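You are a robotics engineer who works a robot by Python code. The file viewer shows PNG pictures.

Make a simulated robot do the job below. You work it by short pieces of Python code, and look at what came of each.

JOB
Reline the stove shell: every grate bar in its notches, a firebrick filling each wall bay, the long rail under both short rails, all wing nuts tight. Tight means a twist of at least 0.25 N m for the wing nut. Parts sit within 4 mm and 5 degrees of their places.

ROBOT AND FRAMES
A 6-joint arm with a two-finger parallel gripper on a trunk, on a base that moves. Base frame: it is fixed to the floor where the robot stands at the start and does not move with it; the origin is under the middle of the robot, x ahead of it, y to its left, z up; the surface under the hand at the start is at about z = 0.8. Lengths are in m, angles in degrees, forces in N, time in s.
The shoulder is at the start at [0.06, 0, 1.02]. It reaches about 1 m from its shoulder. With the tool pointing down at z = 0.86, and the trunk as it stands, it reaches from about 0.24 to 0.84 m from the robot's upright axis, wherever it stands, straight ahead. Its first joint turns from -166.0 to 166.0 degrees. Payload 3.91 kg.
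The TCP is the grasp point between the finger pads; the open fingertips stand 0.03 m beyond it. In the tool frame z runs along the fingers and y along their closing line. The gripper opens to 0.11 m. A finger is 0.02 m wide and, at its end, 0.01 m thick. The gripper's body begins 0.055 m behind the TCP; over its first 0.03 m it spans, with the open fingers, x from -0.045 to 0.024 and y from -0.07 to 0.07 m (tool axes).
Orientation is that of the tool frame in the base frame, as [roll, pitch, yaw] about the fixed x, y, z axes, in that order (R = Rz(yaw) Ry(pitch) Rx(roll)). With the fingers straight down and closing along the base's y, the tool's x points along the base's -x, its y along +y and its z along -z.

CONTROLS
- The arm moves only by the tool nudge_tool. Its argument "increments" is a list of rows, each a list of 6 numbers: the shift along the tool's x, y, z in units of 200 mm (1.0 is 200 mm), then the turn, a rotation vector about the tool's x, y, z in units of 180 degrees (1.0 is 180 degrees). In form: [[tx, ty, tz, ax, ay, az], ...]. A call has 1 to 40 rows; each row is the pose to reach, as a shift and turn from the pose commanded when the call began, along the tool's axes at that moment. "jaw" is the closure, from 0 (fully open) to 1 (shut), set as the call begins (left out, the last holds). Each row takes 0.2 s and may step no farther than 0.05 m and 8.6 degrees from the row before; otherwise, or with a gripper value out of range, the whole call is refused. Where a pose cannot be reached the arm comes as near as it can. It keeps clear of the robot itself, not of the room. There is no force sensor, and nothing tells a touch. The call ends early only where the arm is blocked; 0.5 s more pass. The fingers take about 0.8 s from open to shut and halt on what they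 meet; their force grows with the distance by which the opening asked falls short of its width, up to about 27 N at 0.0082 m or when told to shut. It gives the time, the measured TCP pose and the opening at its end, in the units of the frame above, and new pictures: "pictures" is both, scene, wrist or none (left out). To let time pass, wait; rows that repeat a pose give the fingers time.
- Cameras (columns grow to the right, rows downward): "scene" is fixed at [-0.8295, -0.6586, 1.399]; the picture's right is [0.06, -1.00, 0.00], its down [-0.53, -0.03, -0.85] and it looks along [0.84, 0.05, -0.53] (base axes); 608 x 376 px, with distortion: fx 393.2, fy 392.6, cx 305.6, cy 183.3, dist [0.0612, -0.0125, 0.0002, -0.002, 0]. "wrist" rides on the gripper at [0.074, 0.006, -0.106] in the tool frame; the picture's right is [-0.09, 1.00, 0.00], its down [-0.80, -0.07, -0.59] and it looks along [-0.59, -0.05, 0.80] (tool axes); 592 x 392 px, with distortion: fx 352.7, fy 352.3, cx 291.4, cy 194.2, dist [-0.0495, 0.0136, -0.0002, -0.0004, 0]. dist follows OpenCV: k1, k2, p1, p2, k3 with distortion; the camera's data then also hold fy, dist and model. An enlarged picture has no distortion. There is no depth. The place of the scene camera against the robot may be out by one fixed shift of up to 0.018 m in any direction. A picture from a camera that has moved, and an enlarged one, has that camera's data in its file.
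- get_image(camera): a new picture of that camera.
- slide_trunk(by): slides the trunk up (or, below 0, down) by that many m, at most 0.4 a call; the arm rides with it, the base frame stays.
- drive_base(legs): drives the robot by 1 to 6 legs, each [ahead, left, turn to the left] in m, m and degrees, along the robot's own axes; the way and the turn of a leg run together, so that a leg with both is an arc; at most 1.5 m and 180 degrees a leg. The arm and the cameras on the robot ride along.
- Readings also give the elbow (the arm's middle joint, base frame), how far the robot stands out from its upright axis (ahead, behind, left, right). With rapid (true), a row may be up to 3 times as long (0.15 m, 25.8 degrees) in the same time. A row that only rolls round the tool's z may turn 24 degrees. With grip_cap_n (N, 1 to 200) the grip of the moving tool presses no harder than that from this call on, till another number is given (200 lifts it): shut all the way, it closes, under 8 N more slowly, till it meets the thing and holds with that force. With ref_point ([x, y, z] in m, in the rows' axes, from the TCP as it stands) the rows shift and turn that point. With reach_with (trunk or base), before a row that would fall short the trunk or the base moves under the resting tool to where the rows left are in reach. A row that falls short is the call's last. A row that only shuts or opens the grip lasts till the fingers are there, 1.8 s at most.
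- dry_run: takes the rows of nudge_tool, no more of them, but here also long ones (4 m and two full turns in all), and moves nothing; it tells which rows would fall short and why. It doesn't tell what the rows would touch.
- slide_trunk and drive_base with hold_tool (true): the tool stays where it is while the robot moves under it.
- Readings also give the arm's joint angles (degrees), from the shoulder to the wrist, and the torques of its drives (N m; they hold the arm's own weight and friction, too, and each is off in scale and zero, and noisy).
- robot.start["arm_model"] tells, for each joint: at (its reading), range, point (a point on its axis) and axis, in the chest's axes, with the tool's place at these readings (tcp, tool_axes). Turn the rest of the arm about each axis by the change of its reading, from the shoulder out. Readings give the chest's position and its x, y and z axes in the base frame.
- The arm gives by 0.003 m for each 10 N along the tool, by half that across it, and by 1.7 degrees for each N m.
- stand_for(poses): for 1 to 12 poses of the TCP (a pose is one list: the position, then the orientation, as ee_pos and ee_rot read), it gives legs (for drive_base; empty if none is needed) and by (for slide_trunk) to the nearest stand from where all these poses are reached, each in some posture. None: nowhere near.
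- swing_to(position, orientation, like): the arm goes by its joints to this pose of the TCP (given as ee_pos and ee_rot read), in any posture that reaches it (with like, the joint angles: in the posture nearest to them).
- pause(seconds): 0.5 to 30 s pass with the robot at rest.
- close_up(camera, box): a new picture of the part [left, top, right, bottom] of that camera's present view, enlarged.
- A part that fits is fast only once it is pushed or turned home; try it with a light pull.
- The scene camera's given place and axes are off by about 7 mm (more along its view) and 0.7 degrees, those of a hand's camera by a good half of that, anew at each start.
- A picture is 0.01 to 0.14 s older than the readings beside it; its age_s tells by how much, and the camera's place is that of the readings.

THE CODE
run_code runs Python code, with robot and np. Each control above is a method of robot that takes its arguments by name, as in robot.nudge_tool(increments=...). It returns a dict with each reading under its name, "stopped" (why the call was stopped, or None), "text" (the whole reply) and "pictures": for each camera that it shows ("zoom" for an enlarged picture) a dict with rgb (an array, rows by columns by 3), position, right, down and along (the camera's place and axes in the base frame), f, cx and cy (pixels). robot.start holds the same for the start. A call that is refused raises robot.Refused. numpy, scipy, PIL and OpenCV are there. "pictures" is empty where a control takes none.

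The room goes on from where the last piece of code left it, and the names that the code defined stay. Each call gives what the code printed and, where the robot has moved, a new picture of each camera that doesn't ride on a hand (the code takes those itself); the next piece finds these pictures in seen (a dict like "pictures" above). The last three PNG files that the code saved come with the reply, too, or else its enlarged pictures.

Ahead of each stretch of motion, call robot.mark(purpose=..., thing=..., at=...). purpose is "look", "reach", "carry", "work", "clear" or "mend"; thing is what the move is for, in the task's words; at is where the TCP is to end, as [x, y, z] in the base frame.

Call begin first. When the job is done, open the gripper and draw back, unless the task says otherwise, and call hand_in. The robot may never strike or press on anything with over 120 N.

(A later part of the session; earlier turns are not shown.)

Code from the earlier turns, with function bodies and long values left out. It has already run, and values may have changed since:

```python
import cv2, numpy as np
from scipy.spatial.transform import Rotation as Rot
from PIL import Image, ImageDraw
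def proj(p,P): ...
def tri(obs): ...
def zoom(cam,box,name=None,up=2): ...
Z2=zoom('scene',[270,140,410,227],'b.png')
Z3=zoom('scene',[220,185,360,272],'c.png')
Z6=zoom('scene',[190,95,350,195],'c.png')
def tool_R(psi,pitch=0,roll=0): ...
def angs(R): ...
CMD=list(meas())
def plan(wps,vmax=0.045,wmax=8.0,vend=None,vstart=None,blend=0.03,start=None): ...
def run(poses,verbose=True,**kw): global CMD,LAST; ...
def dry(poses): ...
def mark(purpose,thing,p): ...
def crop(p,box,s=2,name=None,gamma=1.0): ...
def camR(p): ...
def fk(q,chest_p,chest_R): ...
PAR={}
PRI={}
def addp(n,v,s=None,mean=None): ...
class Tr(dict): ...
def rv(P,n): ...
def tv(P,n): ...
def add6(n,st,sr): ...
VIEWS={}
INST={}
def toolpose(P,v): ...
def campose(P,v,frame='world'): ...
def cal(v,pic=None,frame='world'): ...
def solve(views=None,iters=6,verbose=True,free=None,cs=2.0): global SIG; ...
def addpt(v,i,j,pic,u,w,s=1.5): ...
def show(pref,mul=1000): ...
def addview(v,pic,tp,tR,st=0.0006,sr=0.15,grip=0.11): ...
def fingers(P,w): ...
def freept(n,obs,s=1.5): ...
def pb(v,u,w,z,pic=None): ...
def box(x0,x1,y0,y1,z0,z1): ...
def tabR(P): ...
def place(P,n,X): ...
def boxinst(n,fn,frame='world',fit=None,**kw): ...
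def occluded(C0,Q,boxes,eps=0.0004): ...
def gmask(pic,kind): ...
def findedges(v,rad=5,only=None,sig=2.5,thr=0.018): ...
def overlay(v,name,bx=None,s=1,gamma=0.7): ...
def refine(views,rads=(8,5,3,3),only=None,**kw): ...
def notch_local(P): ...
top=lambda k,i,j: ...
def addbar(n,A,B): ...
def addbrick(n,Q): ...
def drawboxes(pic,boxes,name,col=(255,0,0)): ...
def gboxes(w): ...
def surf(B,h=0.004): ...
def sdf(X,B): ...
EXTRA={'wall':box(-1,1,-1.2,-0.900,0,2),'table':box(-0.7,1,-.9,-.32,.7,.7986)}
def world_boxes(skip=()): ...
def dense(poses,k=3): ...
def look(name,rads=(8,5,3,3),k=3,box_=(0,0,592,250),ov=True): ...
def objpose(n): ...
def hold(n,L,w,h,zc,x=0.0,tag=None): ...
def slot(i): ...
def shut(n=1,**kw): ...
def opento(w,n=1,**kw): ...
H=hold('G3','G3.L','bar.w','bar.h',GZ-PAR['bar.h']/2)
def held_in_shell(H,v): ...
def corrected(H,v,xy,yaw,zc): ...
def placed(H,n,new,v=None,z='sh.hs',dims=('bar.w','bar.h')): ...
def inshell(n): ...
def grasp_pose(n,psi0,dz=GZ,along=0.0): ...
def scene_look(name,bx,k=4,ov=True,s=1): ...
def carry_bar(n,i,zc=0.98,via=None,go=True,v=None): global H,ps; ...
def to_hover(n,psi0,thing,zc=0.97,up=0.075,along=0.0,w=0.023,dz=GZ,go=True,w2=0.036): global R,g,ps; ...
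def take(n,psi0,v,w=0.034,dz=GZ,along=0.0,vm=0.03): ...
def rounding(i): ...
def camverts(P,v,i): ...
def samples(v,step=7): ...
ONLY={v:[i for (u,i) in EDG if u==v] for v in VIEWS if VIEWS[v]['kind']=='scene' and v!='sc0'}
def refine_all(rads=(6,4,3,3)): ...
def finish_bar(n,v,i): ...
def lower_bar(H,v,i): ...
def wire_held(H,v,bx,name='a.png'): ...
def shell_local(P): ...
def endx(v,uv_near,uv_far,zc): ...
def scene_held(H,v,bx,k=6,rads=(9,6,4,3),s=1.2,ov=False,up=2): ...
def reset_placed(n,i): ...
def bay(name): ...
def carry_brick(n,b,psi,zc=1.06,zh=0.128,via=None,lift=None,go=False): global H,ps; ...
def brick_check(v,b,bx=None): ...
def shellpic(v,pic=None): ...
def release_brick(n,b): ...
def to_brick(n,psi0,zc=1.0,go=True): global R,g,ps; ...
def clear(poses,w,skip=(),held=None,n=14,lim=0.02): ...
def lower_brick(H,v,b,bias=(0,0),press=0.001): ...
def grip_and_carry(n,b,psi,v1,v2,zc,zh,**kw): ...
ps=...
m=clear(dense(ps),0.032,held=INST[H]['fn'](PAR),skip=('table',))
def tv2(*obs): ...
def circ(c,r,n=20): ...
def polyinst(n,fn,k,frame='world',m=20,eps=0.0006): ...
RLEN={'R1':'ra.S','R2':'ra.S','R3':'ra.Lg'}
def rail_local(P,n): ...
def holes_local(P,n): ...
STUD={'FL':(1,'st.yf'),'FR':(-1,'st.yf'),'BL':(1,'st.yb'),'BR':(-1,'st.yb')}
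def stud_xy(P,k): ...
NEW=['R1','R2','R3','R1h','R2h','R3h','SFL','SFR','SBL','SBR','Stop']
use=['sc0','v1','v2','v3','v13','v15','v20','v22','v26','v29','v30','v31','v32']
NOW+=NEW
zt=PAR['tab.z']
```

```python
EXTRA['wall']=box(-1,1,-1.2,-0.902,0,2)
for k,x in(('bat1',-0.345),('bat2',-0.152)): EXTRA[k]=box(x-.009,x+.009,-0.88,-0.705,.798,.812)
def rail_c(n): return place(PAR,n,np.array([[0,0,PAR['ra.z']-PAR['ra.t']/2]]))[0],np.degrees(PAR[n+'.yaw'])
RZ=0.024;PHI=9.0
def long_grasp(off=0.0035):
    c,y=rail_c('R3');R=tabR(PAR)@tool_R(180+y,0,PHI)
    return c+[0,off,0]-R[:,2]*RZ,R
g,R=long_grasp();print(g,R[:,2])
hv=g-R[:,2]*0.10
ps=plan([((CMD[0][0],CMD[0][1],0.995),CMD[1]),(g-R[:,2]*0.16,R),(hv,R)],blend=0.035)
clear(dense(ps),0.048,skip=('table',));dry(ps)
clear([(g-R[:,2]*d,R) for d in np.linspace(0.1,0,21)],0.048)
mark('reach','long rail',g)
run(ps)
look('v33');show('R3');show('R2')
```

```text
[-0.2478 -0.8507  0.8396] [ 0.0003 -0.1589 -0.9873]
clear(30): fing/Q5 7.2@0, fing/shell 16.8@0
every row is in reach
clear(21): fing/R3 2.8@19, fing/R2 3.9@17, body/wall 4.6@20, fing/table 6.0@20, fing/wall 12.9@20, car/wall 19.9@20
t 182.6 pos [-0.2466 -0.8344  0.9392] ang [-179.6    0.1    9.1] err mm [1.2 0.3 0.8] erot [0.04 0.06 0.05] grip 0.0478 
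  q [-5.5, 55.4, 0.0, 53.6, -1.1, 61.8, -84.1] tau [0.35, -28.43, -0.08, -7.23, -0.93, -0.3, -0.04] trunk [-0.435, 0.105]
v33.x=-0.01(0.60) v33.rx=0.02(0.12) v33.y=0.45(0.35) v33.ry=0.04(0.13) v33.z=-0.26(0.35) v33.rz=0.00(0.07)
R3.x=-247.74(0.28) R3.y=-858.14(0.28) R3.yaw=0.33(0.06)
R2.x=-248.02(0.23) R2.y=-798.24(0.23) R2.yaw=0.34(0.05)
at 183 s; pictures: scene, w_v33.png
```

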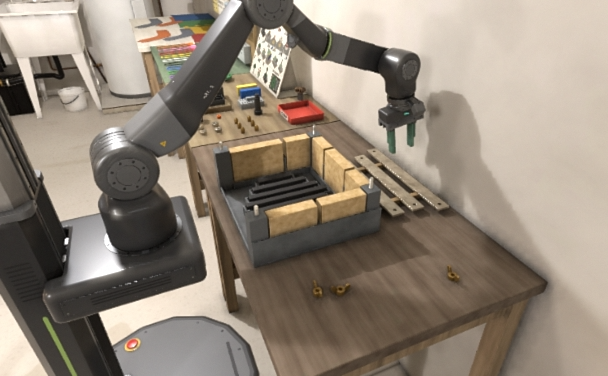

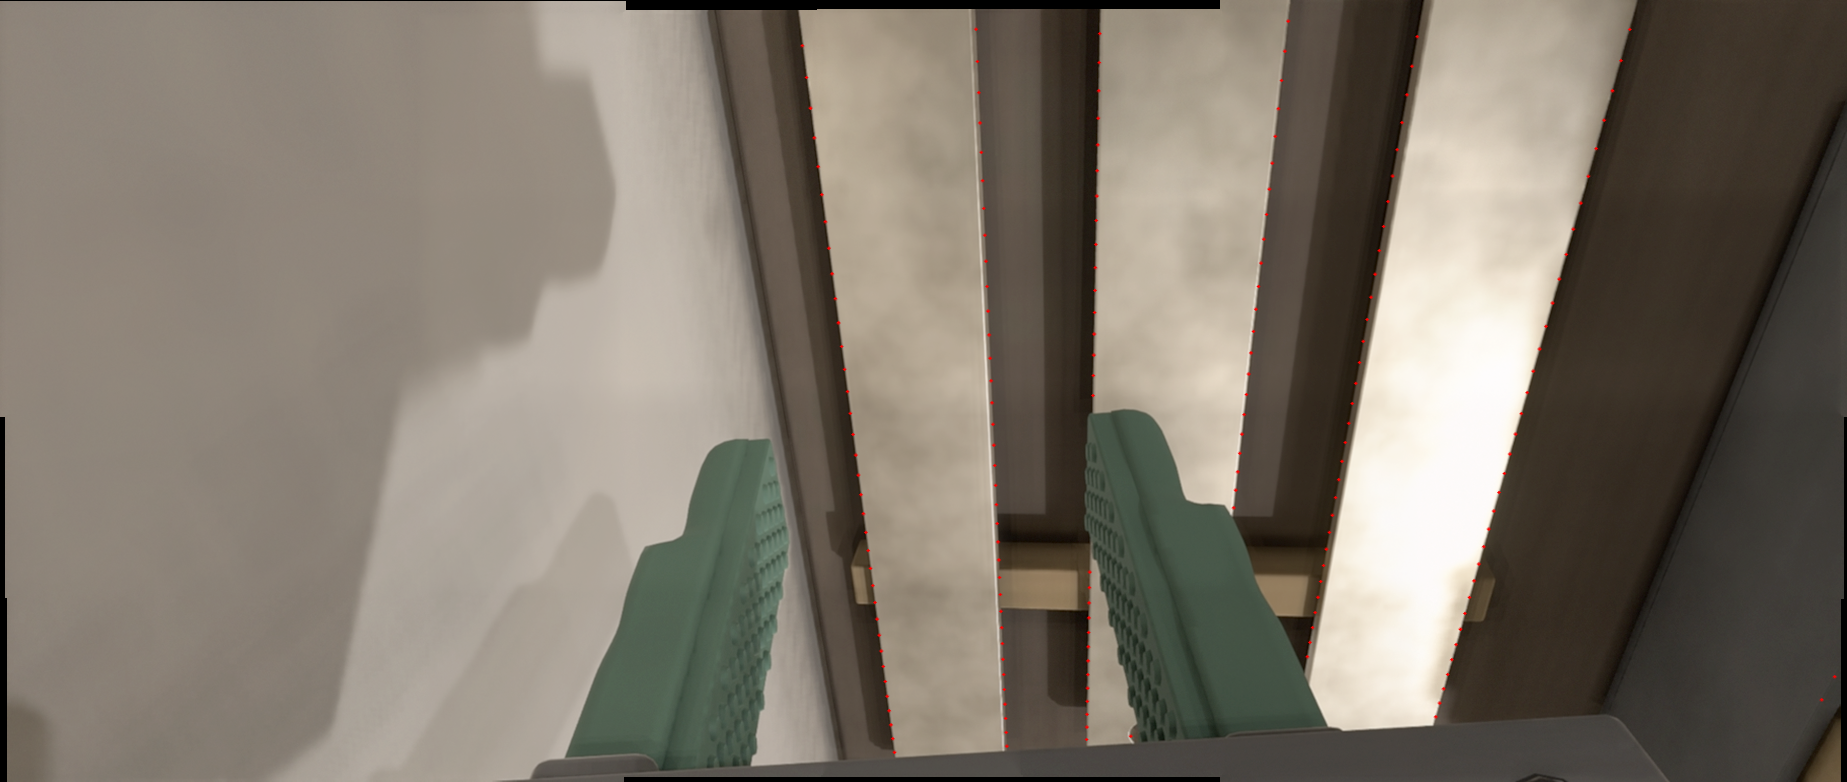

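```python
g,R=long_grasp(0.0034)
run(plan([(g-R[:,2]*0.025,R,0.025),(g,R,0.007)],blend=0.002))
look('v34');show('R3')
ZA=zoom('scene',[350,110,480,220],'a.png')
```

```text
t 184.6 pos [-0.2484 -0.8516  0.8404] ang [-179.6    0.1    9.1] err mm [-0.7 -0.8  0.8] erot [0.04 0.06 0.07] grip 0.0478 
  q [-5.4, 64.7, 0.0, 52.1, -1.2, 53.9, -84.1] tau [0.66, -30.31, -0.04, -6.82, -0.9, -0.18, 0.01] trunk [-0.435, 0.105]
v34.x=0.00(0.60) v34.rx=-0.06(0.14) v34.y=-0.12(0.26) v34.ry=0.02(0.14) v34.z=-0.30(0.32) v34.rz=0.01(0.10)
R3.x=-247.76(0.28) R3.y=-858.11(0.26) R3.yaw=0.33(0.05)
at 185 s; pictures: scene, w_v34.png, a.png
```

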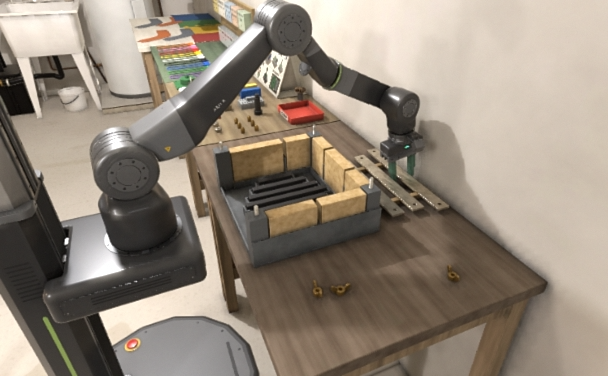

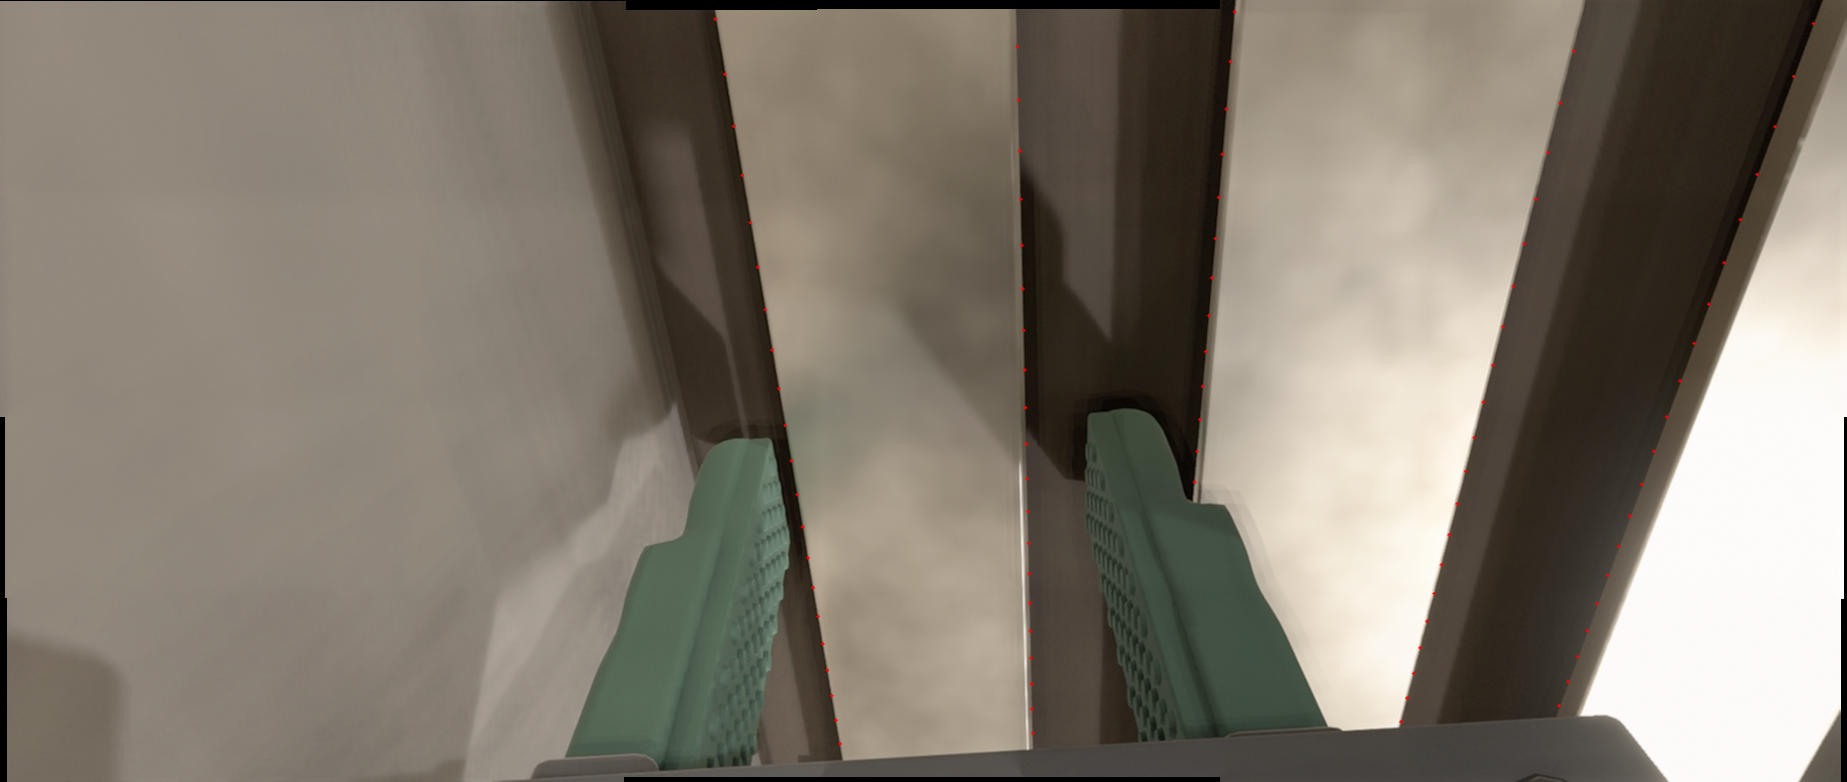

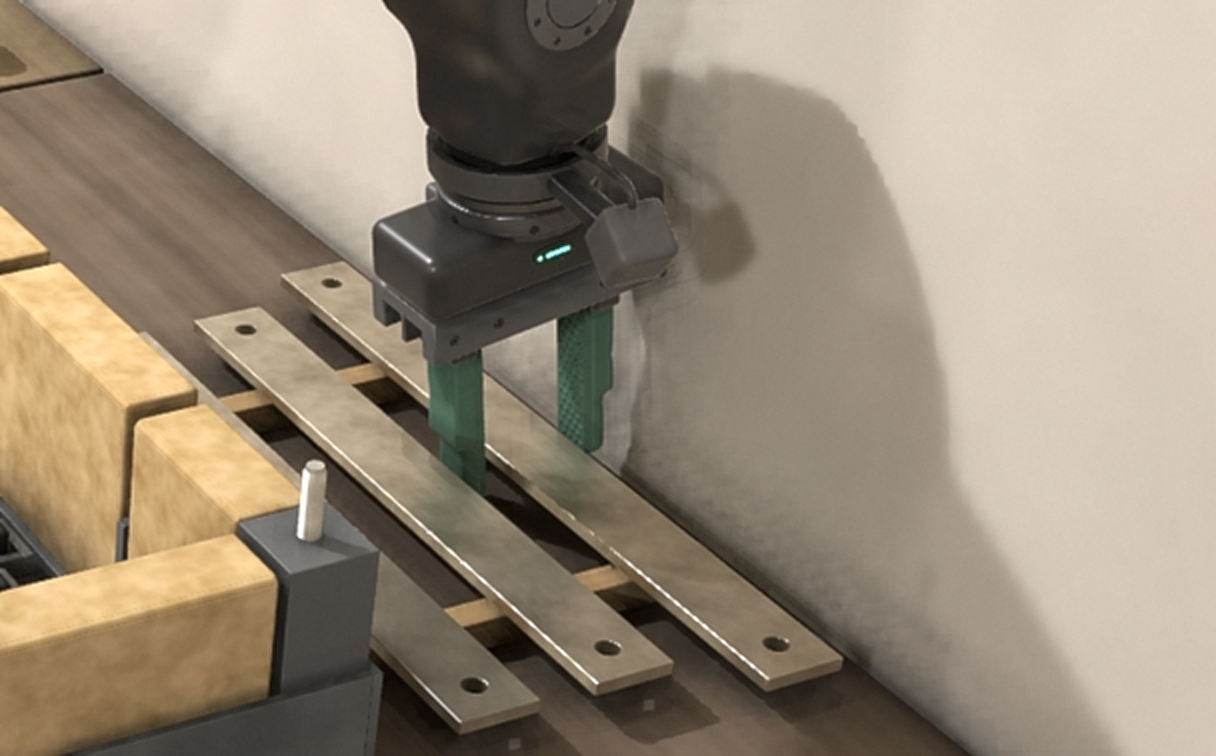

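```python
def hold_rail(n,zc,roll):
    H='H'+n
    addp(H+'.x',0,.001);addp(H+'.y',0,.0005);addp(H+'.z',zc,.001);addp(H+'.rx',np.radians(roll),.03);addp(H+'.ry',0,.01);addp(H+'.rz',0,.005)
    FL=np.array([1,-1,-1.])
    def loc(P,X): return ((X+[0,0,P['ra.t']/2])*FL)@rv(P,H).T+tv(P,H)
    boxinst(H,lambda P:loc(P,rail_local(P,n)),frame='tool',r=0.0004)
    polyinst(H+'h',lambda P:loc(P,holes_local(P,n)),2,frame='tool')
    NOW.remove(n);NOW.remove(n+'h');NOW.extend([H,H+'h']);return H
shut()
H=hold_rail('R3',RZ,-PHI)
look('v35');show('HR3')
ZA=zoom('scene',[350,135,460,215],'a.png')
```

```text
t 185.7 pos [-0.2457 -0.8512  0.84  ] ang [-179.6    0.1    9.1] err mm [ 2.  -0.3  0.4] erot [0.04 0.06 0.07] grip 0.0352 
  q [-5.4, 64.7, 0.0, 52.1, -1.2, 54.0, -84.0] tau [0.61, -29.36, 0.15, -6.25, -0.96, 0.21, 0.07] trunk [-0.435, 0.105]
v35.x=0.00(0.60) v35.rx=-0.02(0.14) v35.y=-0.11(0.28) v35.ry=0.01(0.15) v35.z=0.00(0.45) v35.rz=-0.01(0.12)
HR3.x=-0.00(1.00) HR3.y=-0.05(0.16) HR3.z=24.23(0.74) HR3.rx=-9.04(1.70) HR3.ry=-0.06(0.53) HR3.rz=0.02(0.16)
at 186 s; pictures: scene, w_v35.png, a.png
```

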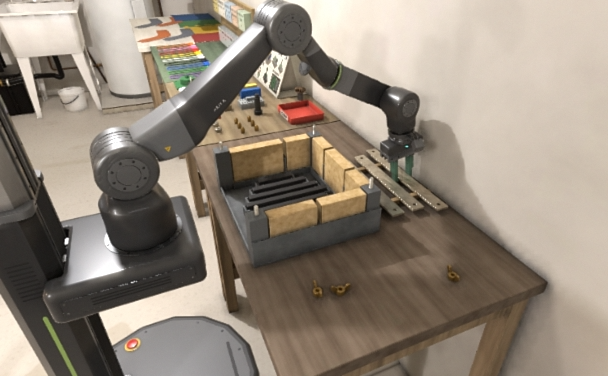

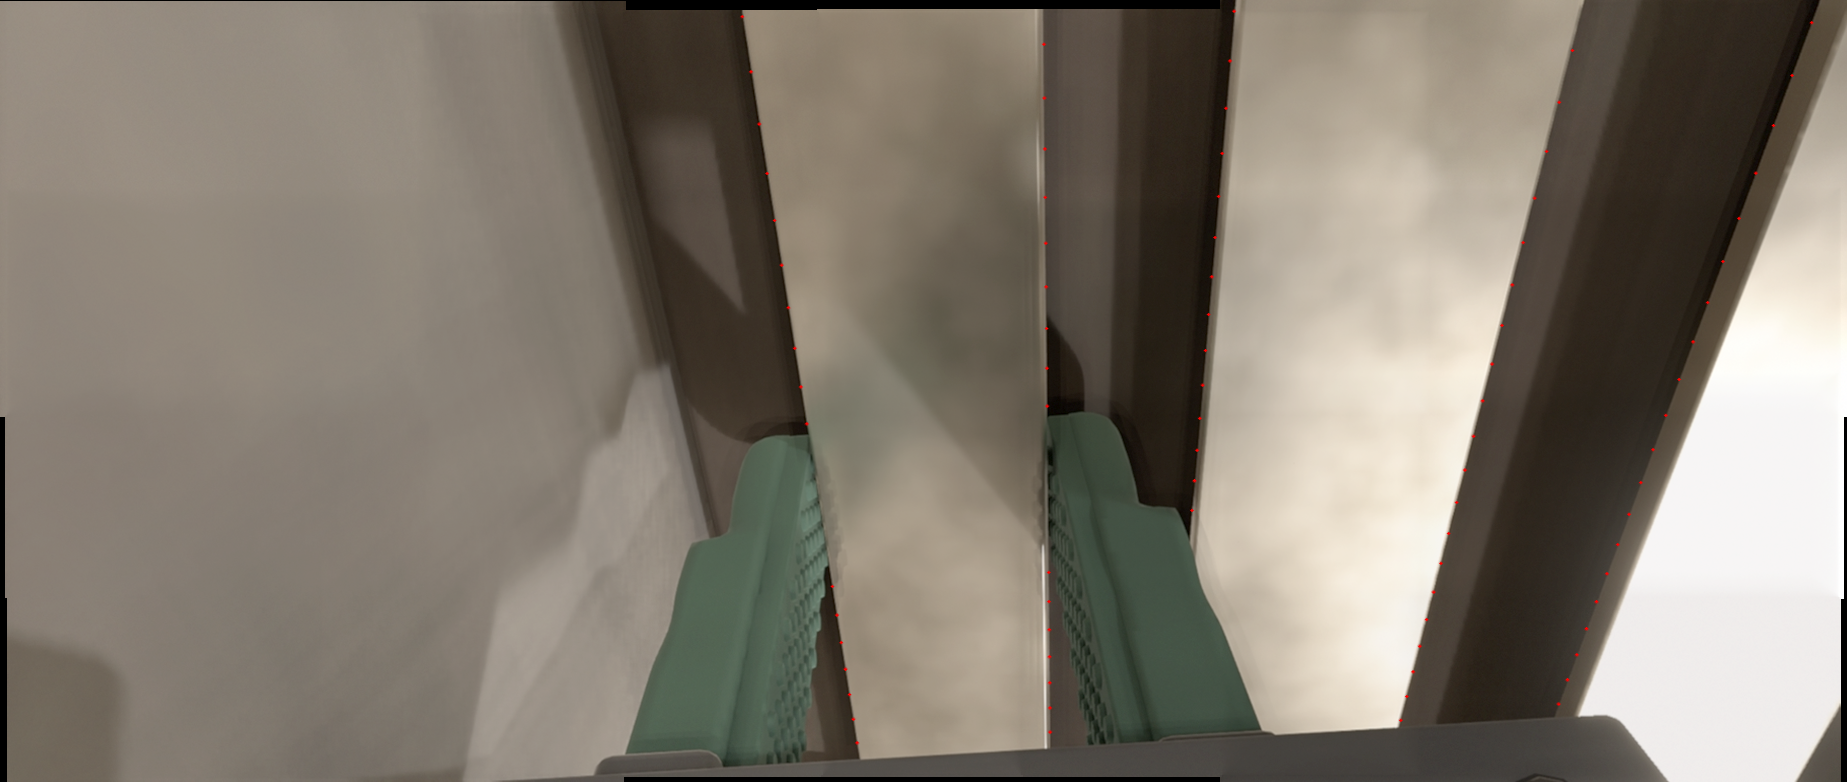

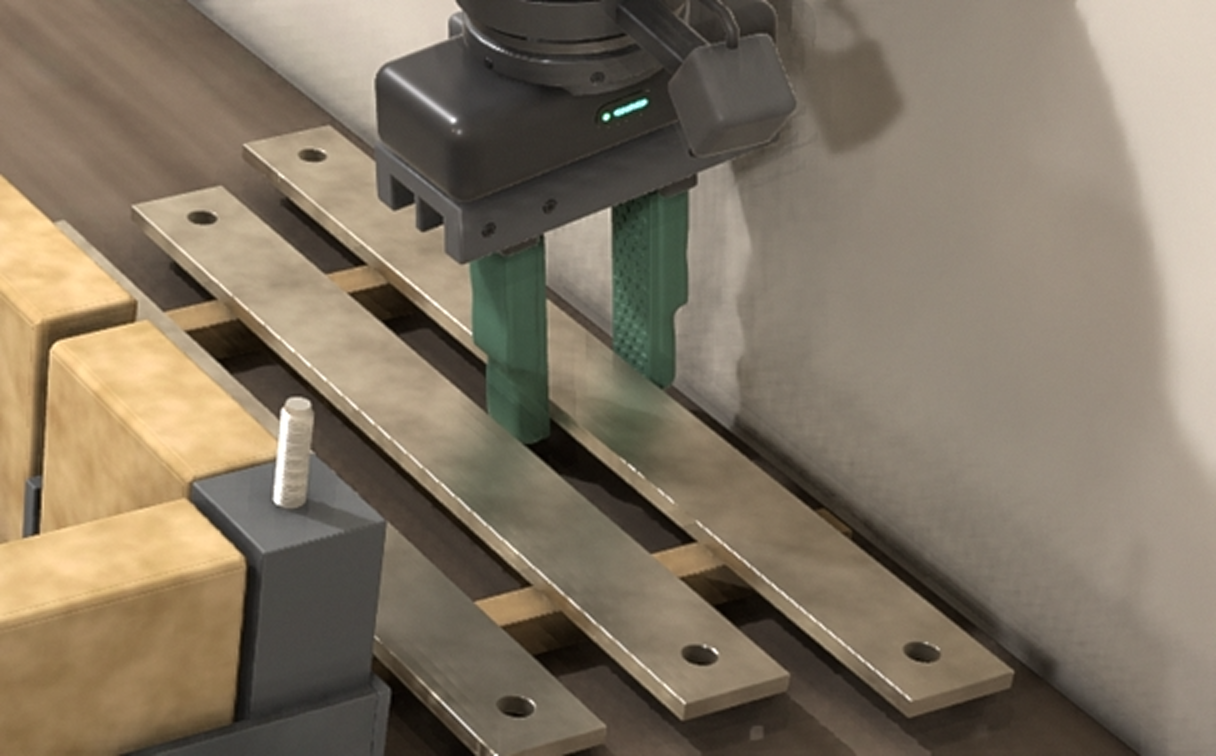

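```python
def rectify(v,to3d,xs,ys,frame='world'):
    X,Y=np.meshgrid(xs,ys);Pw=to3d(np.column_stack([X.ravel(),Y.ravel(),np.zeros(X.size)]))
    c=cal(v,frame=frame);uv=proj(c,Pw).astype(np.float32).reshape(*X.shape,2)
    im=cv2.remap(c['rgb'].astype(np.float32),uv[...,0],uv[...,1],cv2.INTER_LINEAR)
    w=VIEWS[v]
    if 'mask' not in w: w['mask']=gmask(w['pic'],w['kind'])
    ok=cv2.remap((~w['mask']).astype(np.float32),uv[...,0],uv[...,1],cv2.INTER_NEAREST)>0.5
    Q=(Pw-c['position'])@camR(c);bxs=[]
    for i in w['inst']:
        if INST[i].get('nb') and not i.startswith(('R','HR','notch','P','T')):
            C_=camverts(PAR,v,i);bxs+=[C_[8*k:8*k+8] for k in range(INST[i]['nb'])]
    ok&=~occluded(np.zeros(3),Q,bxs).reshape(X.shape);ok&=im.max(2)<250
    ok=cv2.erode(ok.astype(np.uint8),np.ones((7,7)))>0
    return np.log(im.mean(2)+5),ok
def bandpass(im,ok,s1=2.5,s2=9):
    o=ok.astype(np.float32);gb=lambda a,s:cv2.GaussianBlur(a,(0,0),s)
    return np.clip(gb(im*o,s1)/(gb(o,s1)+1e-6)-gb(im*o,s2)/(gb(o,s2)+1e-6),-.02,.02)*o
RES=0.00025;XS=np.arange(-0.13,0.13,RES);YS=np.arange(-0.0145,0.0145,RES)
def onbatten(n): return lambda X:place(PAR,n,X+[0,0,PAR['ra.z']])
def inhand(H): return lambda X:((X+[0,0,PAR['ra.t']/2])*np.array([1,-1,-1.]))@rv(PAR,H).T+tv(PAR,H)
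def shift(A,B,m=16):
    """x shift (m) at which B's texture lies against A's"""
    a,oa=bandpass(*A),A[1];b,ob=bandpass(*B),B[1];best=[]
    for dy in range(-4,5):
        row=[]
        for dx in range(-m,m+1):
            bb=np.roll(b,(-dy,-dx),(0,1));o=oa&np.roll(ob,(-dy,-dx),(0,1))
            row.append((a*bb)[o].sum()/np.sqrt((a[o]**2).sum()*(bb[o]**2).sum()+1e-12))
        best.append(row)
    best=np.array(best);j,i=np.unravel_index(best.argmax(),best.shape);i=np.clip(i,1,2*m-1);l,c,r=best[j,i-1:i+2]
    return round((i-m+.5*(l-r)/(l-2*c+r))*RES*1000,2),round((j-4)*RES*1000,2),round(c,2)
TX={}
for n in('R2','R3'):
    for v in('v15','v22','v32','v33','v34'): TX[n,v]=rectify(v,onbatten(n),XS,YS)
TX['R2','v35']=rectify('v35',onbatten('R2'),XS,YS)
for n in('R2','R3'):
    for v in('v15','v22','v33','v34','v35'):
        if (n,v) in TX: print(n,v,'vs v32',shift(TX[n,'v32'],TX[n,v]),'vs v22',shift(TX[n,'v22'],TX[n,v]),'vs v33',shift(TX[n,'v33'],TX[n,v]))
Image.fromarray(np.clip(128+6000*np.vstack([bandpass(*TX[k]) for k in TX]),0,255).astype(np.uint8)).save('a.png')
```

```text
R2 v15 vs v32 (np.float64(-0.8), np.float64(0.0), np.float32(0.96)) vs v22 (np.float64(0.03), np.float64(0.0), np.float32(0.94)) vs v33 (np.float64(0.21), np.float64(0.0), np.float32(0.78))
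R2 v22 vs v32 (np.float64(-1.08), np.float64(0.0), np.float32(0.97)) vs v22 (np.float64(0.0), np.float64(0.0), np.float32(1.0)) vs v33 (np.float64(0.16), np.float64(0.0), np.float32(0.83))
R2 v33 vs v32 (np.float64(-1.07), np.float64(0.0), np.float32(0.82)) vs v22 (np.float64(-0.16), np.float64(0.0), np.float32(0.83)) vs v33 (np.float64(0.0), np.float64(0.0), np.float32(1.0))
R2 v34 vs v32 (np.float64(-1.03), np.float64(0.0), np.float32(0.62)) vs v22 (np.float64(-0.24), np.float64(0.0), np.float32(0.58)) vs v33 (np.float64(-0.12), np.float64(0.0), np.float32(0.57))
R2 v35 vs v32 (np.float64(-1.91), np.float64(0.0), np.float32(0.68)) vs v22 (np.float64(-1.06), np.float64(0.0), np.float32(0.65)) vs v33 (np.float64(-0.92), np.float64(0.0), np.float32(0.65))
R3 v15 vs v32 (np.float64(-0.88), np.float64(0.0), np.float32(0.95)) vs v22 (np.float64(0.1), np.float64(0.0), np.float32(0.95)) vs v33 (np.float64(0.35), np.float64(0.0), np.float32(0.93))
R3 v22 vs v32 (np.float64(-1.17), np.float64(0.0), np.float32(0.96)) vs v22 (np.float64(0.0), np.float64(0.0), np.float32(1.0)) vs v33 (np.float64(0.25), np.float64(0.0), np.float32(0.97))
R3 v33 vs v32 (np.float64(-1.43), np.float64(0.0), np.float32(0.94)) vs v22 (np.float64(-0.25), np.float64(0.0), np.float32(0.97)) vs v33 (np.float64(0.0), np.float64(0.0), np.float32(1.0))
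R3 v34 vs v32 (np.float64(-1.21), np.float64(0.0), np.float32(0.7)) vs v22 (np.float64(-0.21), np.float64(0.0), np.float32(0.71)) vs v33 (np.float64(0.05), np.float64(0.0), np.float32(0.69))
at 186 s; pictures: a.png
```

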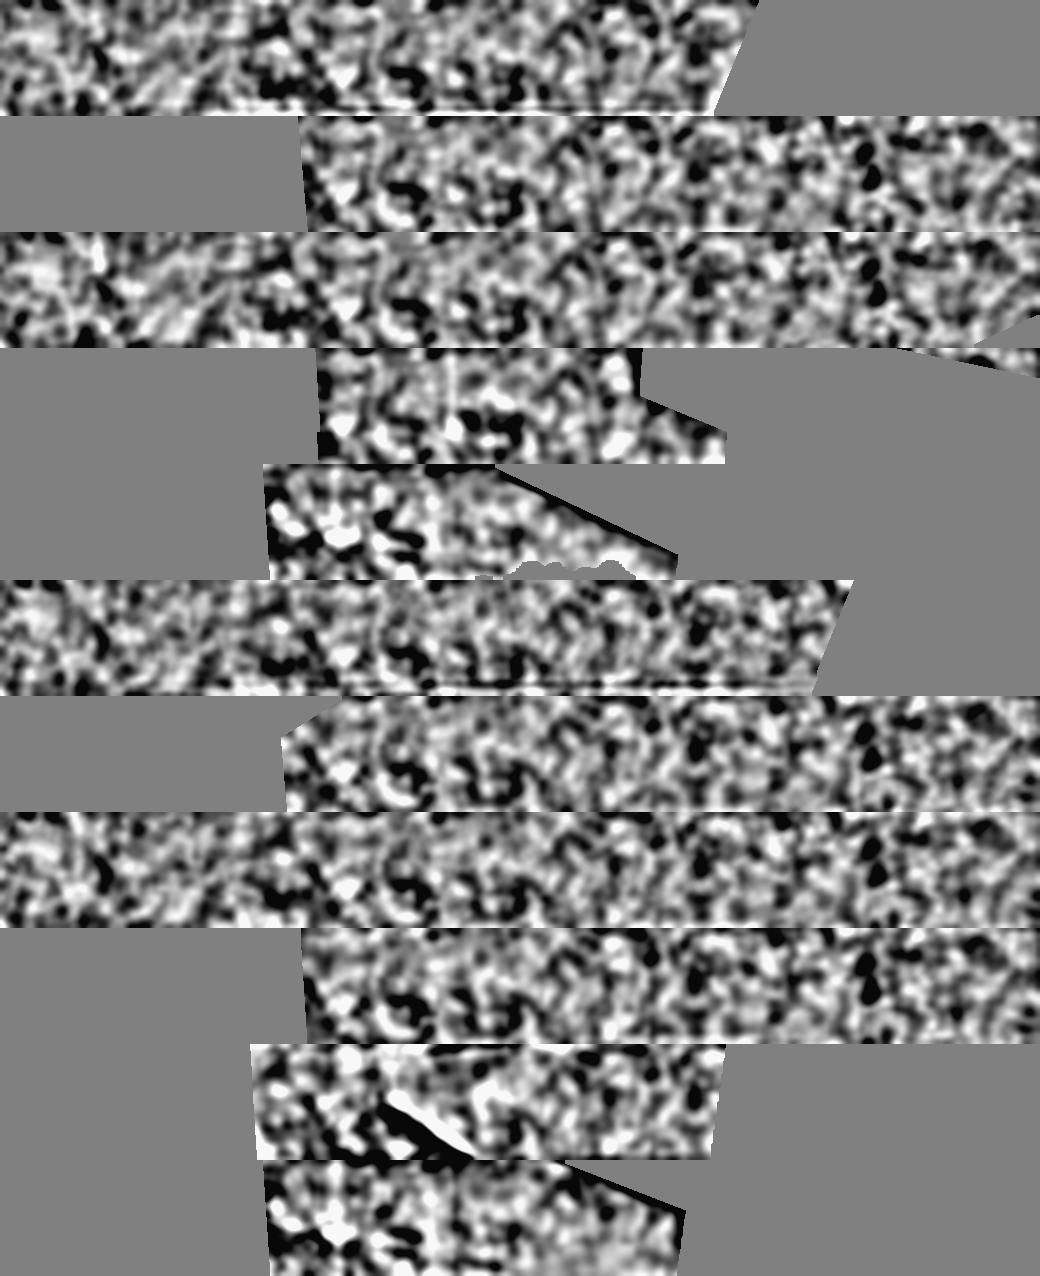

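```python
TX['H3','v35']=rectify('v35',inhand(H),XS,YS,'tool');print(shift(TX['R3','v22'],TX['H3','v35']),shift(TX['R3','v15'],TX['H3','v35']),shift(TX['R3','v34'],TX['H3','v35']))
def shellT():
    return tabR(PAR)@Rot.from_euler('z',PAR['sh.yaw']).as_matrix(),place(PAR,'sh',np.zeros((1,3)))[0]
def pose_for(H,c,psi):
    """tool pose that puts the held thing's centre at c (shell frame), level, at yaw psi"""
    Rsh,o=shellT();R=Rsh@tool_R(psi)@rv(PAR,H).T
    return o+Rsh@np.array(c)-R@tv(PAR,H),R
sx=shift(TX['R3','v22'],TX['H3','v35'])[0]/1000
PAR[H+'.x']+=-sx*0  # decided after the next picture
hv,Rh=pose_for(H,(0,PAR['st.yb'],PAR['st.h']+0.004+0.003),180)
R=CMD[1]
ps=plan([(CMD[0]-R[:,2]*0.07,R,0.02),((hv[0],-0.77,hv[2]+0.022),Rh),(hv+[0,0,0.02],Rh,0.03),(hv,Rh,0.01)],blend=0.025,vmax=0.035)
m=clear(dense(ps),0.035,held=INST[H]['fn'](PAR),skip=('table','bat1','bat2'));dry(ps)
print(hv,angs(Rh))
```

```text
(np.float64(33.52), np.float64(-1.0), np.float32(0.03)) (np.float64(9.42), np.float64(-1.0), np.float32(0.02)) (np.float64(2.23), np.float64(1.0), np.float32(0.1))
clear(42): held/stud -2.6@41, held/SBR 2.0@41, held/SBL 2.0@41, body/wall 5.2@0, fing/R2 10.6@2, fing/wall 19.9@0
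every row is in reach
[-0.2407 -0.6445  0.9764] [-179.5843    0.0992    9.1801]
at 186 s; pictures: scene
```

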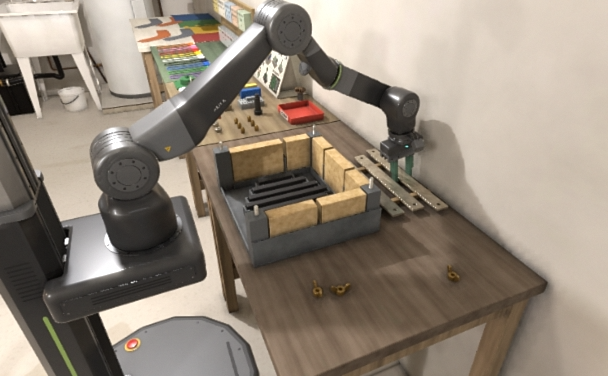

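```python
def world_boxes(skip=()):
    W=[]
    for n in NOW:
        if n in skip or INST[n]['frame']!='world' or not INST[n].get('nb'): continue
        X=INST[n]['fn'](PAR);W+=[(n+'#%d'%k,X[8*k:8*k+8]) for k in range(INST[n]['nb'])]
    return W+[(k,b) for k,b in EXTRA.items() if k not in skip]
def inhand(H,flip=True): return lambda X:((X*([-1,-1,1] if flip else 1)+[0,0,PAR['ra.t']/2])*np.array([1,-1,-1.]))@rv(PAR,H).T+tv(PAR,H)
TX['H3','v35']=rectify('v35',inhand(H),XS,YS,'tool');print(shift(TX['R3','v22'],TX['H3','v35']),shift(TX['R3','v15'],TX['H3','v35']),shift(TX['R3','v34'],TX['H3','v35']))
hv,Rh=pose_for(H,(0,PAR['st.yb'],PAR['st.h']+0.0055+0.003),180)
ps=plan([(CMD[0]-R[:,2]*0.07,R,0.02),((hv[0],-0.77,hv[2]+0.022),Rh),(hv+[0,0,0.02],Rh,0.03),(hv,Rh,0.01)],blend=0.025,vmax=0.035)
m=clear(dense(ps),0.035,held=INST[H]['fn'](PAR),skip=('table','bat1','bat2'))
mark('carry','long rail',hv-[0,0,0.033])
if m>0.003:
    run(ps);look('v36');show('HR3')
    TX['H3','v36']=rectify('v36',inhand(H),XS,YS,'tool');print(shift(TX['R3','v22'],TX['H3','v36']),shift(TX['R3','v15'],TX['H3','v36']),shift(TX['R3','v33'],TX['H3','v36']))
    ZA=zoom('scene',[290,105,420,205],'a.png')
```

```text
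(np.float64(-0.91), np.float64(0.0), np.float32(0.62)) (np.float64(-0.99), np.float64(0.0), np.float32(0.55)) (np.float64(-0.6), np.float64(0.0), np.float32(0.63))
clear(42): held/SBR 3.5@41, held/SBL 3.5@41, body/wall 5.2@0, fing/R2 10.6@2, fing/wall 19.9@0
t 188.9 pos [-0.2411 -0.6439  0.9773] ang [-179.5    0.1    9. ] err mm [-0.4  0.6 -0.6] erot [0.18 0.   0.08] grip 0.0352 
  q [-8.7, 31.2, 0.0, 91.0, -2.0, 48.8, -80.2] tau [0.49, -21.54, -0.09, -8.01, -1.19, -0.35, 0.01] trunk [-0.435, 0.105]
v36.x=-0.32(0.24) v36.rx=0.07(0.06) v36.y=0.67(0.21) v36.ry=-0.00(0.08) v36.z=0.16(0.21) v36.rz=-0.05(0.04)
HR3.x=-0.00(1.00) HR3.y=-0.05(0.13) HR3.z=24.42(0.65) HR3.rx=-9.09(1.70) HR3.ry=-0.08(0.50) HR3.rz=0.00(0.13)
(np.float64(-0.66), np.float64(0.0), np.float32(0.61)) (np.float64(-0.75), np.float64(0.0), np.float32(0.6)) (np.float64(-0.36), np.float64(0.0), np.float32(0.62))
at 189 s; pictures: scene, w_v36.png, a.png
```

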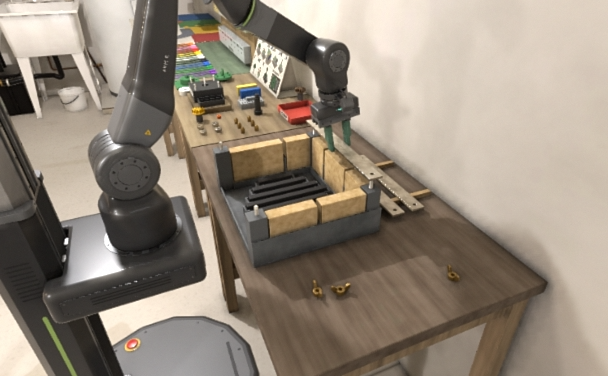

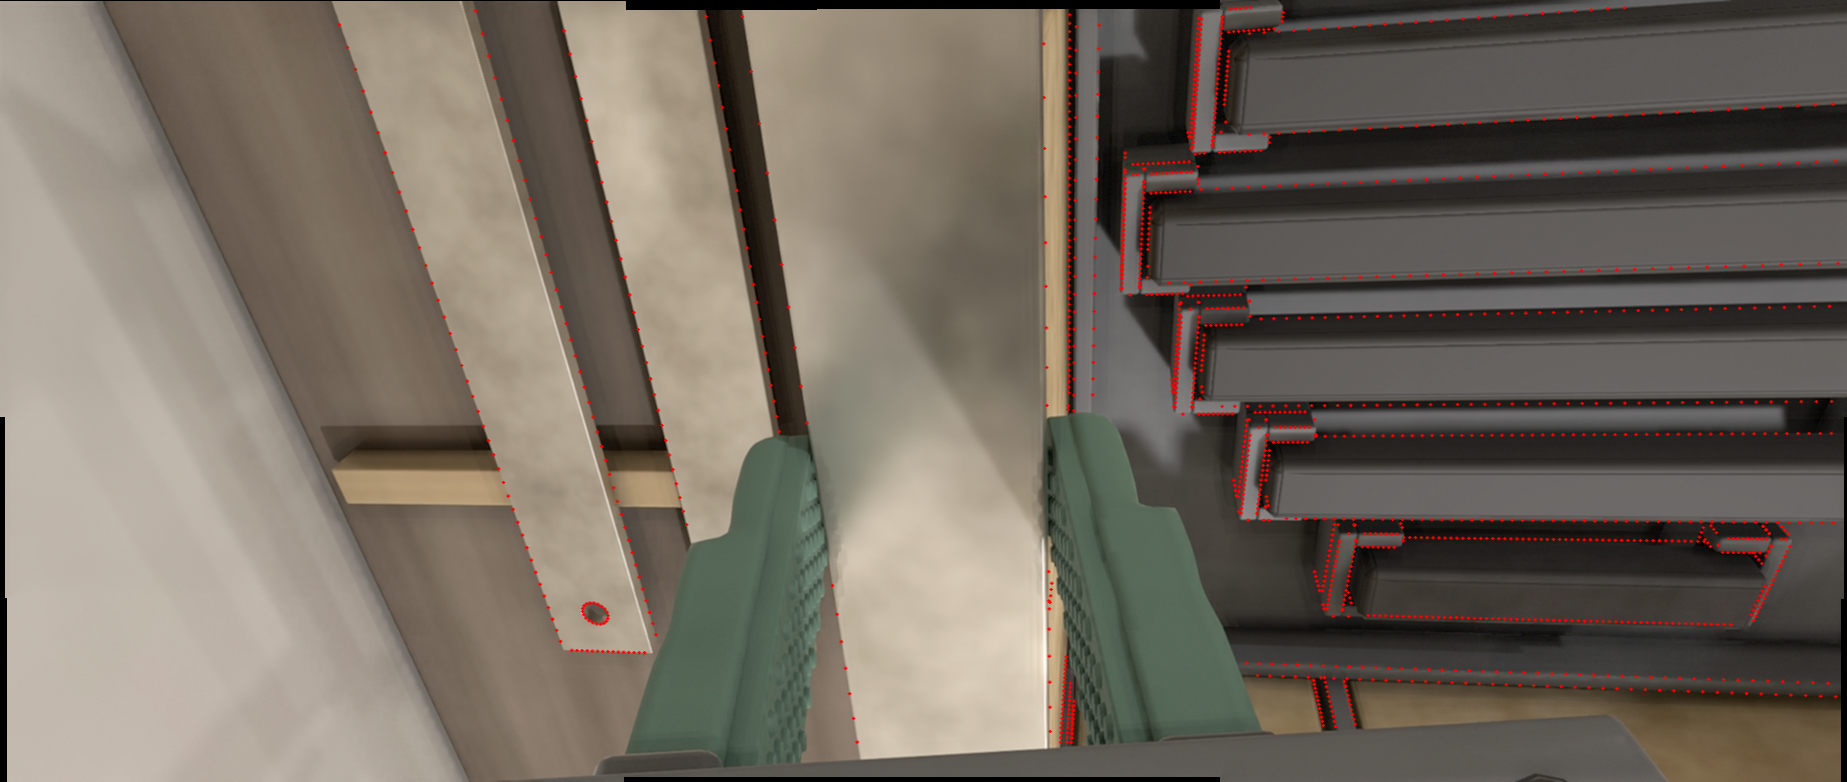

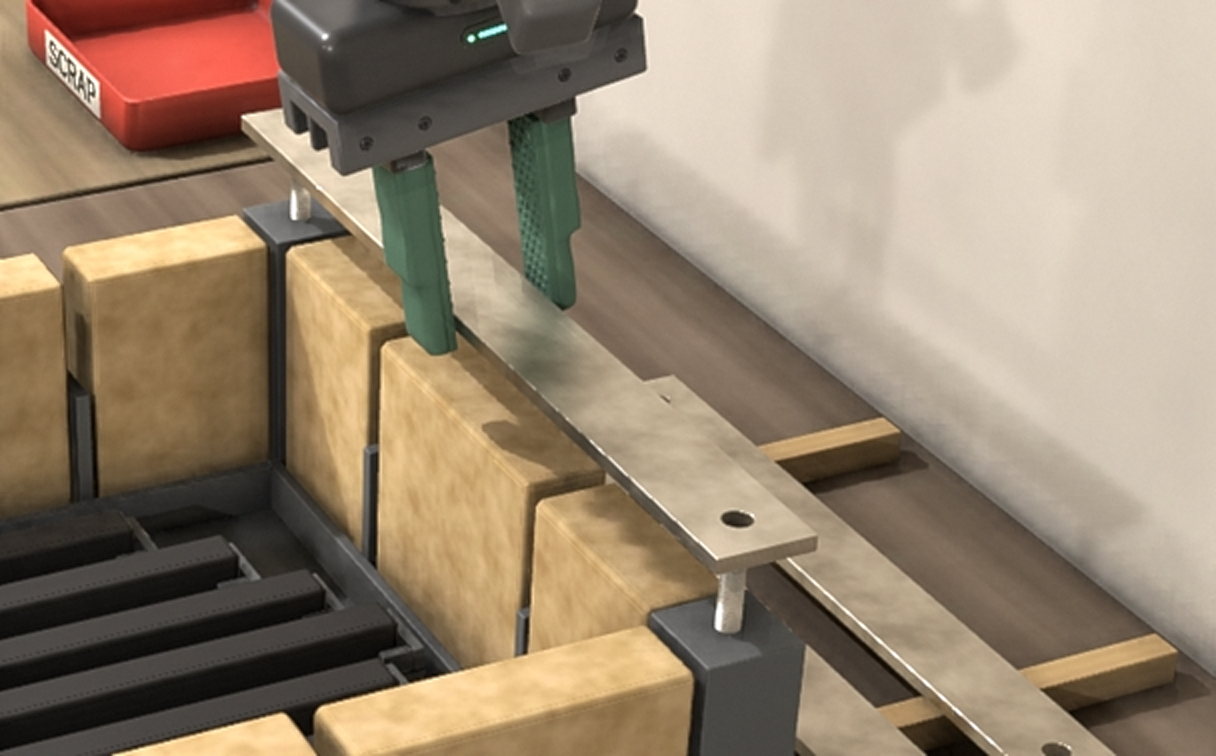

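```python
def scene_rail(H,v,bx,rads=(10,6,4,3),up=1.5):
    name='s'+v;m=scene_look(name,bx,k=6,ov=False)
    VIEWS[name]['pic']=crop(m,(0,0,m['rgb'].shape[1],m['rgb'].shape[0]),up);ns=[]
    for h in(H,H+'h'):
        def fn(P,h=h):
            p,R=toolpose(P,v);return INST[h]['fn'](P)@R.T+p
        n='W'+h+v;INST[n]=dict(INST[h]);INST[n].update(fn=fn,frame='world');ns.append(n)
    w=VIEWS[v]['grip']
    def gf(P):
        p,R=toolpose(PAR,v);return np.vstack(gboxes(w))@R.T+p
    boxinst('g'+v,gf,fit=lambda k,i,j:False)
    VIEWS[name]['inst']+=ns+['g'+v];ONLY[name]=ns
    for rad in rads:
        findedges(name,rad,only=ns,thr=0.012,sig=3);solve(views=[name,v],iters=2,verbose=False,free=lambda q:q.startswith(H+'.') or q.startswith(v+'.'))
    show(H+'.');show(v+'.');return name
def holes_off(H,n,v,studs):
    p,R=toolpose(PAR,v);Rsh,o=shellT();X=INST[H+'h']['fn'](PAR)@R.T+p;X=(X-o)@Rsh
    for c in(X[:20].mean(0),X[20:].mean(0)):
        k=min(studs,key=lambda k:np.linalg.norm(np.array(stud_xy(PAR,k))-c[:2]))
        print(k,'hole off mm',((c[:2]-stud_xy(PAR,k))*1000).round(2),'underside over tip',round((c[2]-PAR['ra.t']-PAR['st.h'])*1000,2))
    print('ang',held_in_shell(H,v)[1].round(2))
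PRI[H+'.x']=(0.0007,.0003);PAR[H+'.x']=.0007;PRI[H+'.rx']=(np.radians(-9),.01)
nm=scene_rail(H,'v36',(300,112,400,192))
holes_off(H,'R3','v36',('BL','BR'))
overlay(nm,'a.png',s=1.2);
```

```text
HR3.x=0.66(0.27) HR3.y=-0.04(0.12) HR3.z=24.33(0.30) HR3.rx=-9.19(0.43) HR3.ry=-0.09(0.12) HR3.rz=0.01(0.09)
v36.x=-0.32(0.17) v36.rx=0.07(0.04) v36.y=0.68(0.13) v36.ry=-0.00(0.07) v36.z=0.16(0.15) v36.rz=-0.06(0.03)
BL hole off mm [-0.91  0.57] underside over tip 5.6
BR hole off mm [-1.07  0.85] underside over tip 5.44
ang [179.95  -0.03  -0.21]
at 189 s; pictures: a.png
```

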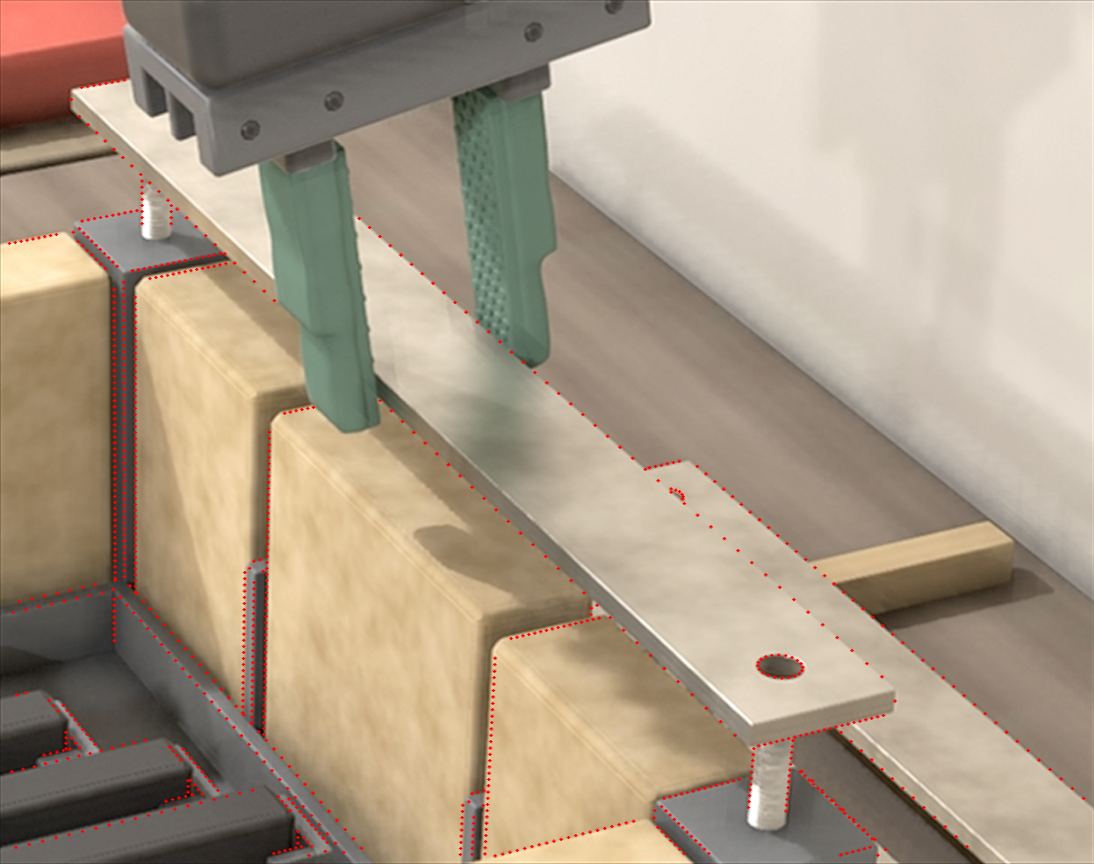

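```python
def rail_target(H,v,c,psi,trust=0.75):
    """commanded pose for the held rail at c, allowing for the part of the arm's measured error that is likely to stay"""
    p,R=pose_for(H,c,psi);e=tv(PAR,v);Re=Rot.from_rotvec(trust*np.array([PAR[v+'.r'+k] for k in 'xyz'])).as_matrix()
    return p-trust*e,Re.T@R
g1,R1=rail_target(H,'v36',(0,PAR['st.yb'],PAR['st.h']-0.007+0.003),180)
print((g1-CMD[0])*1000)
run(plan([(g1+[0,0,0.010],R1,0.002),(g1,R1,0.003)],blend=0.001))
ZA=zoom('scene',[305,115,395,195],'a.png')
```

```text
[  0.9123  -0.4855 -12.5065]
t 190.3 pos [-0.2392 -0.646   0.9664] ang [-179.3    0.3    9.5] err mm [ 0.7 -1.   1. ] erot [-0.12  0.17  0.25] grip 0.0352 
  q [-9.0, 32.4, 0.0, 91.7, -2.3, 46.6, -79.7] tau [0.77, -21.09, -0.15, -8.16, -1.09, -0.52, 0.03] trunk [-0.435, 0.105]
at 190 s; pictures: scene, a.png
```

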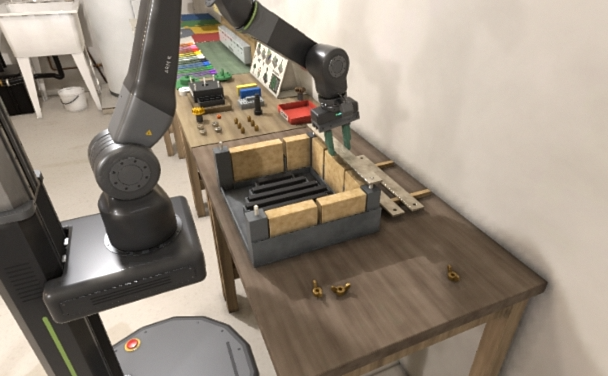

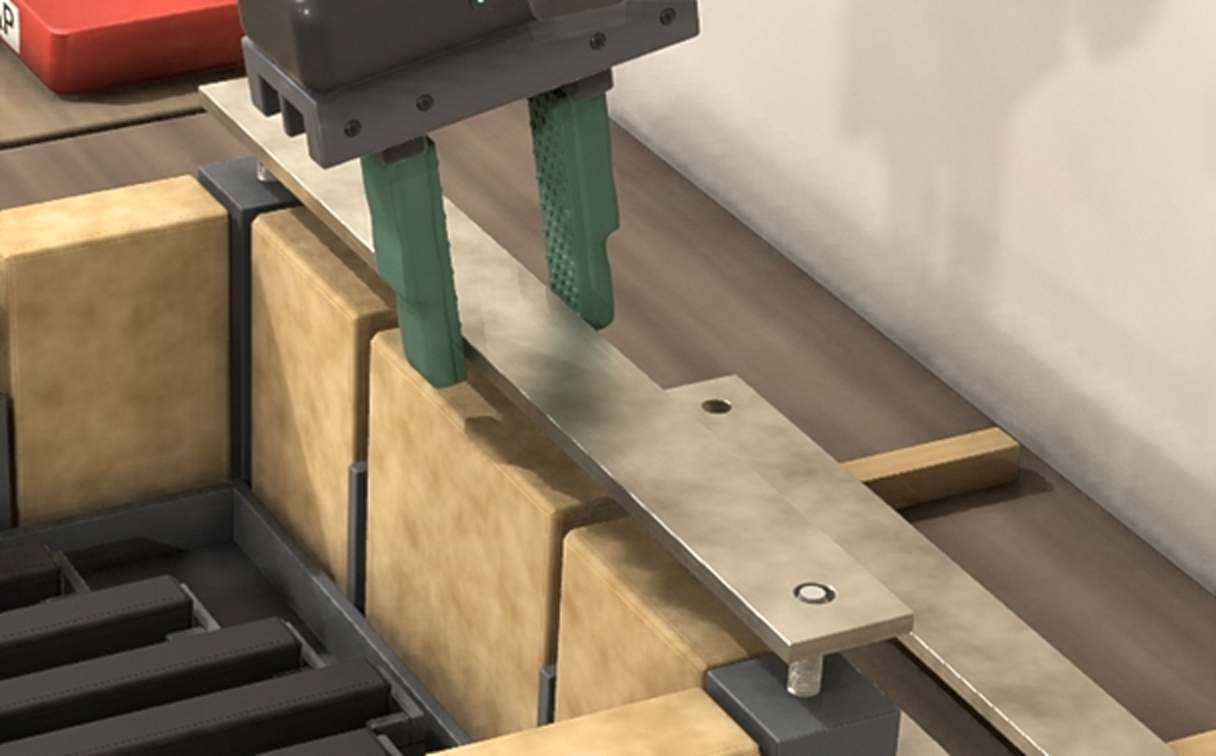

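```python
def rehold(H,n,tag):
    """a fresh in-hand pose, so that a slip can show"""
    H2=H+tag
    for k in('x','y','z','rx','ry','rz'): addp(H2+'.'+k,PAR[H+'.'+k],{'x':.0005,'y':.0005,'z':.001,'rx':.02,'ry':.03,'rz':.005}[k])
    FL=np.array([1,-1,-1.])
    def loc(P,X): return ((X+[0,0,P['ra.t']/2])*FL)@rv(P,H2).T+tv(P,H2)
    boxinst(H2,lambda P:loc(P,rail_local(P,n)),frame='tool',r=0.0004);polyinst(H2+'h',lambda P:loc(P,holes_local(P,n)),2,frame='tool')
    NOW.remove(H);NOW.remove(H+'h');NOW.extend([H2,H2+'h']);return H2
H=rehold(H,'R3','b')
look('v37',ov=False);nm=scene_rail(H,'v37',(300,115,400,195));holes_off(H,'R3','v37',('BL','BR'));overlay(nm,'a.png',s=1.2);
```

```text
v37.x=0.04(0.22) v37.rx=-0.08(0.06) v37.y=-0.04(0.19) v37.ry=0.06(0.08) v37.z=0.30(0.20) v37.rz=-0.04(0.04)
HR3b.x=0.66(0.39) HR3b.y=-0.06(0.12) HR3b.z=24.43(0.31) HR3b.rx=-9.48(0.57) HR3b.ry=-0.11(0.13) HR3b.rz=-0.02(0.10)
v37.x=0.05(0.16) v37.rx=-0.08(0.04) v37.y=-0.05(0.12) v37.ry=0.06(0.07) v37.z=0.31(0.14) v37.rz=-0.04(0.03)
BL hole off mm [ 0.36 -0.56] underside over tip -7.03
BR hole off mm [ 0.19 -0.79] underside over tip -6.75
ang [-179.96    0.05   -0.16]
at 190 s; pictures: a.png
```

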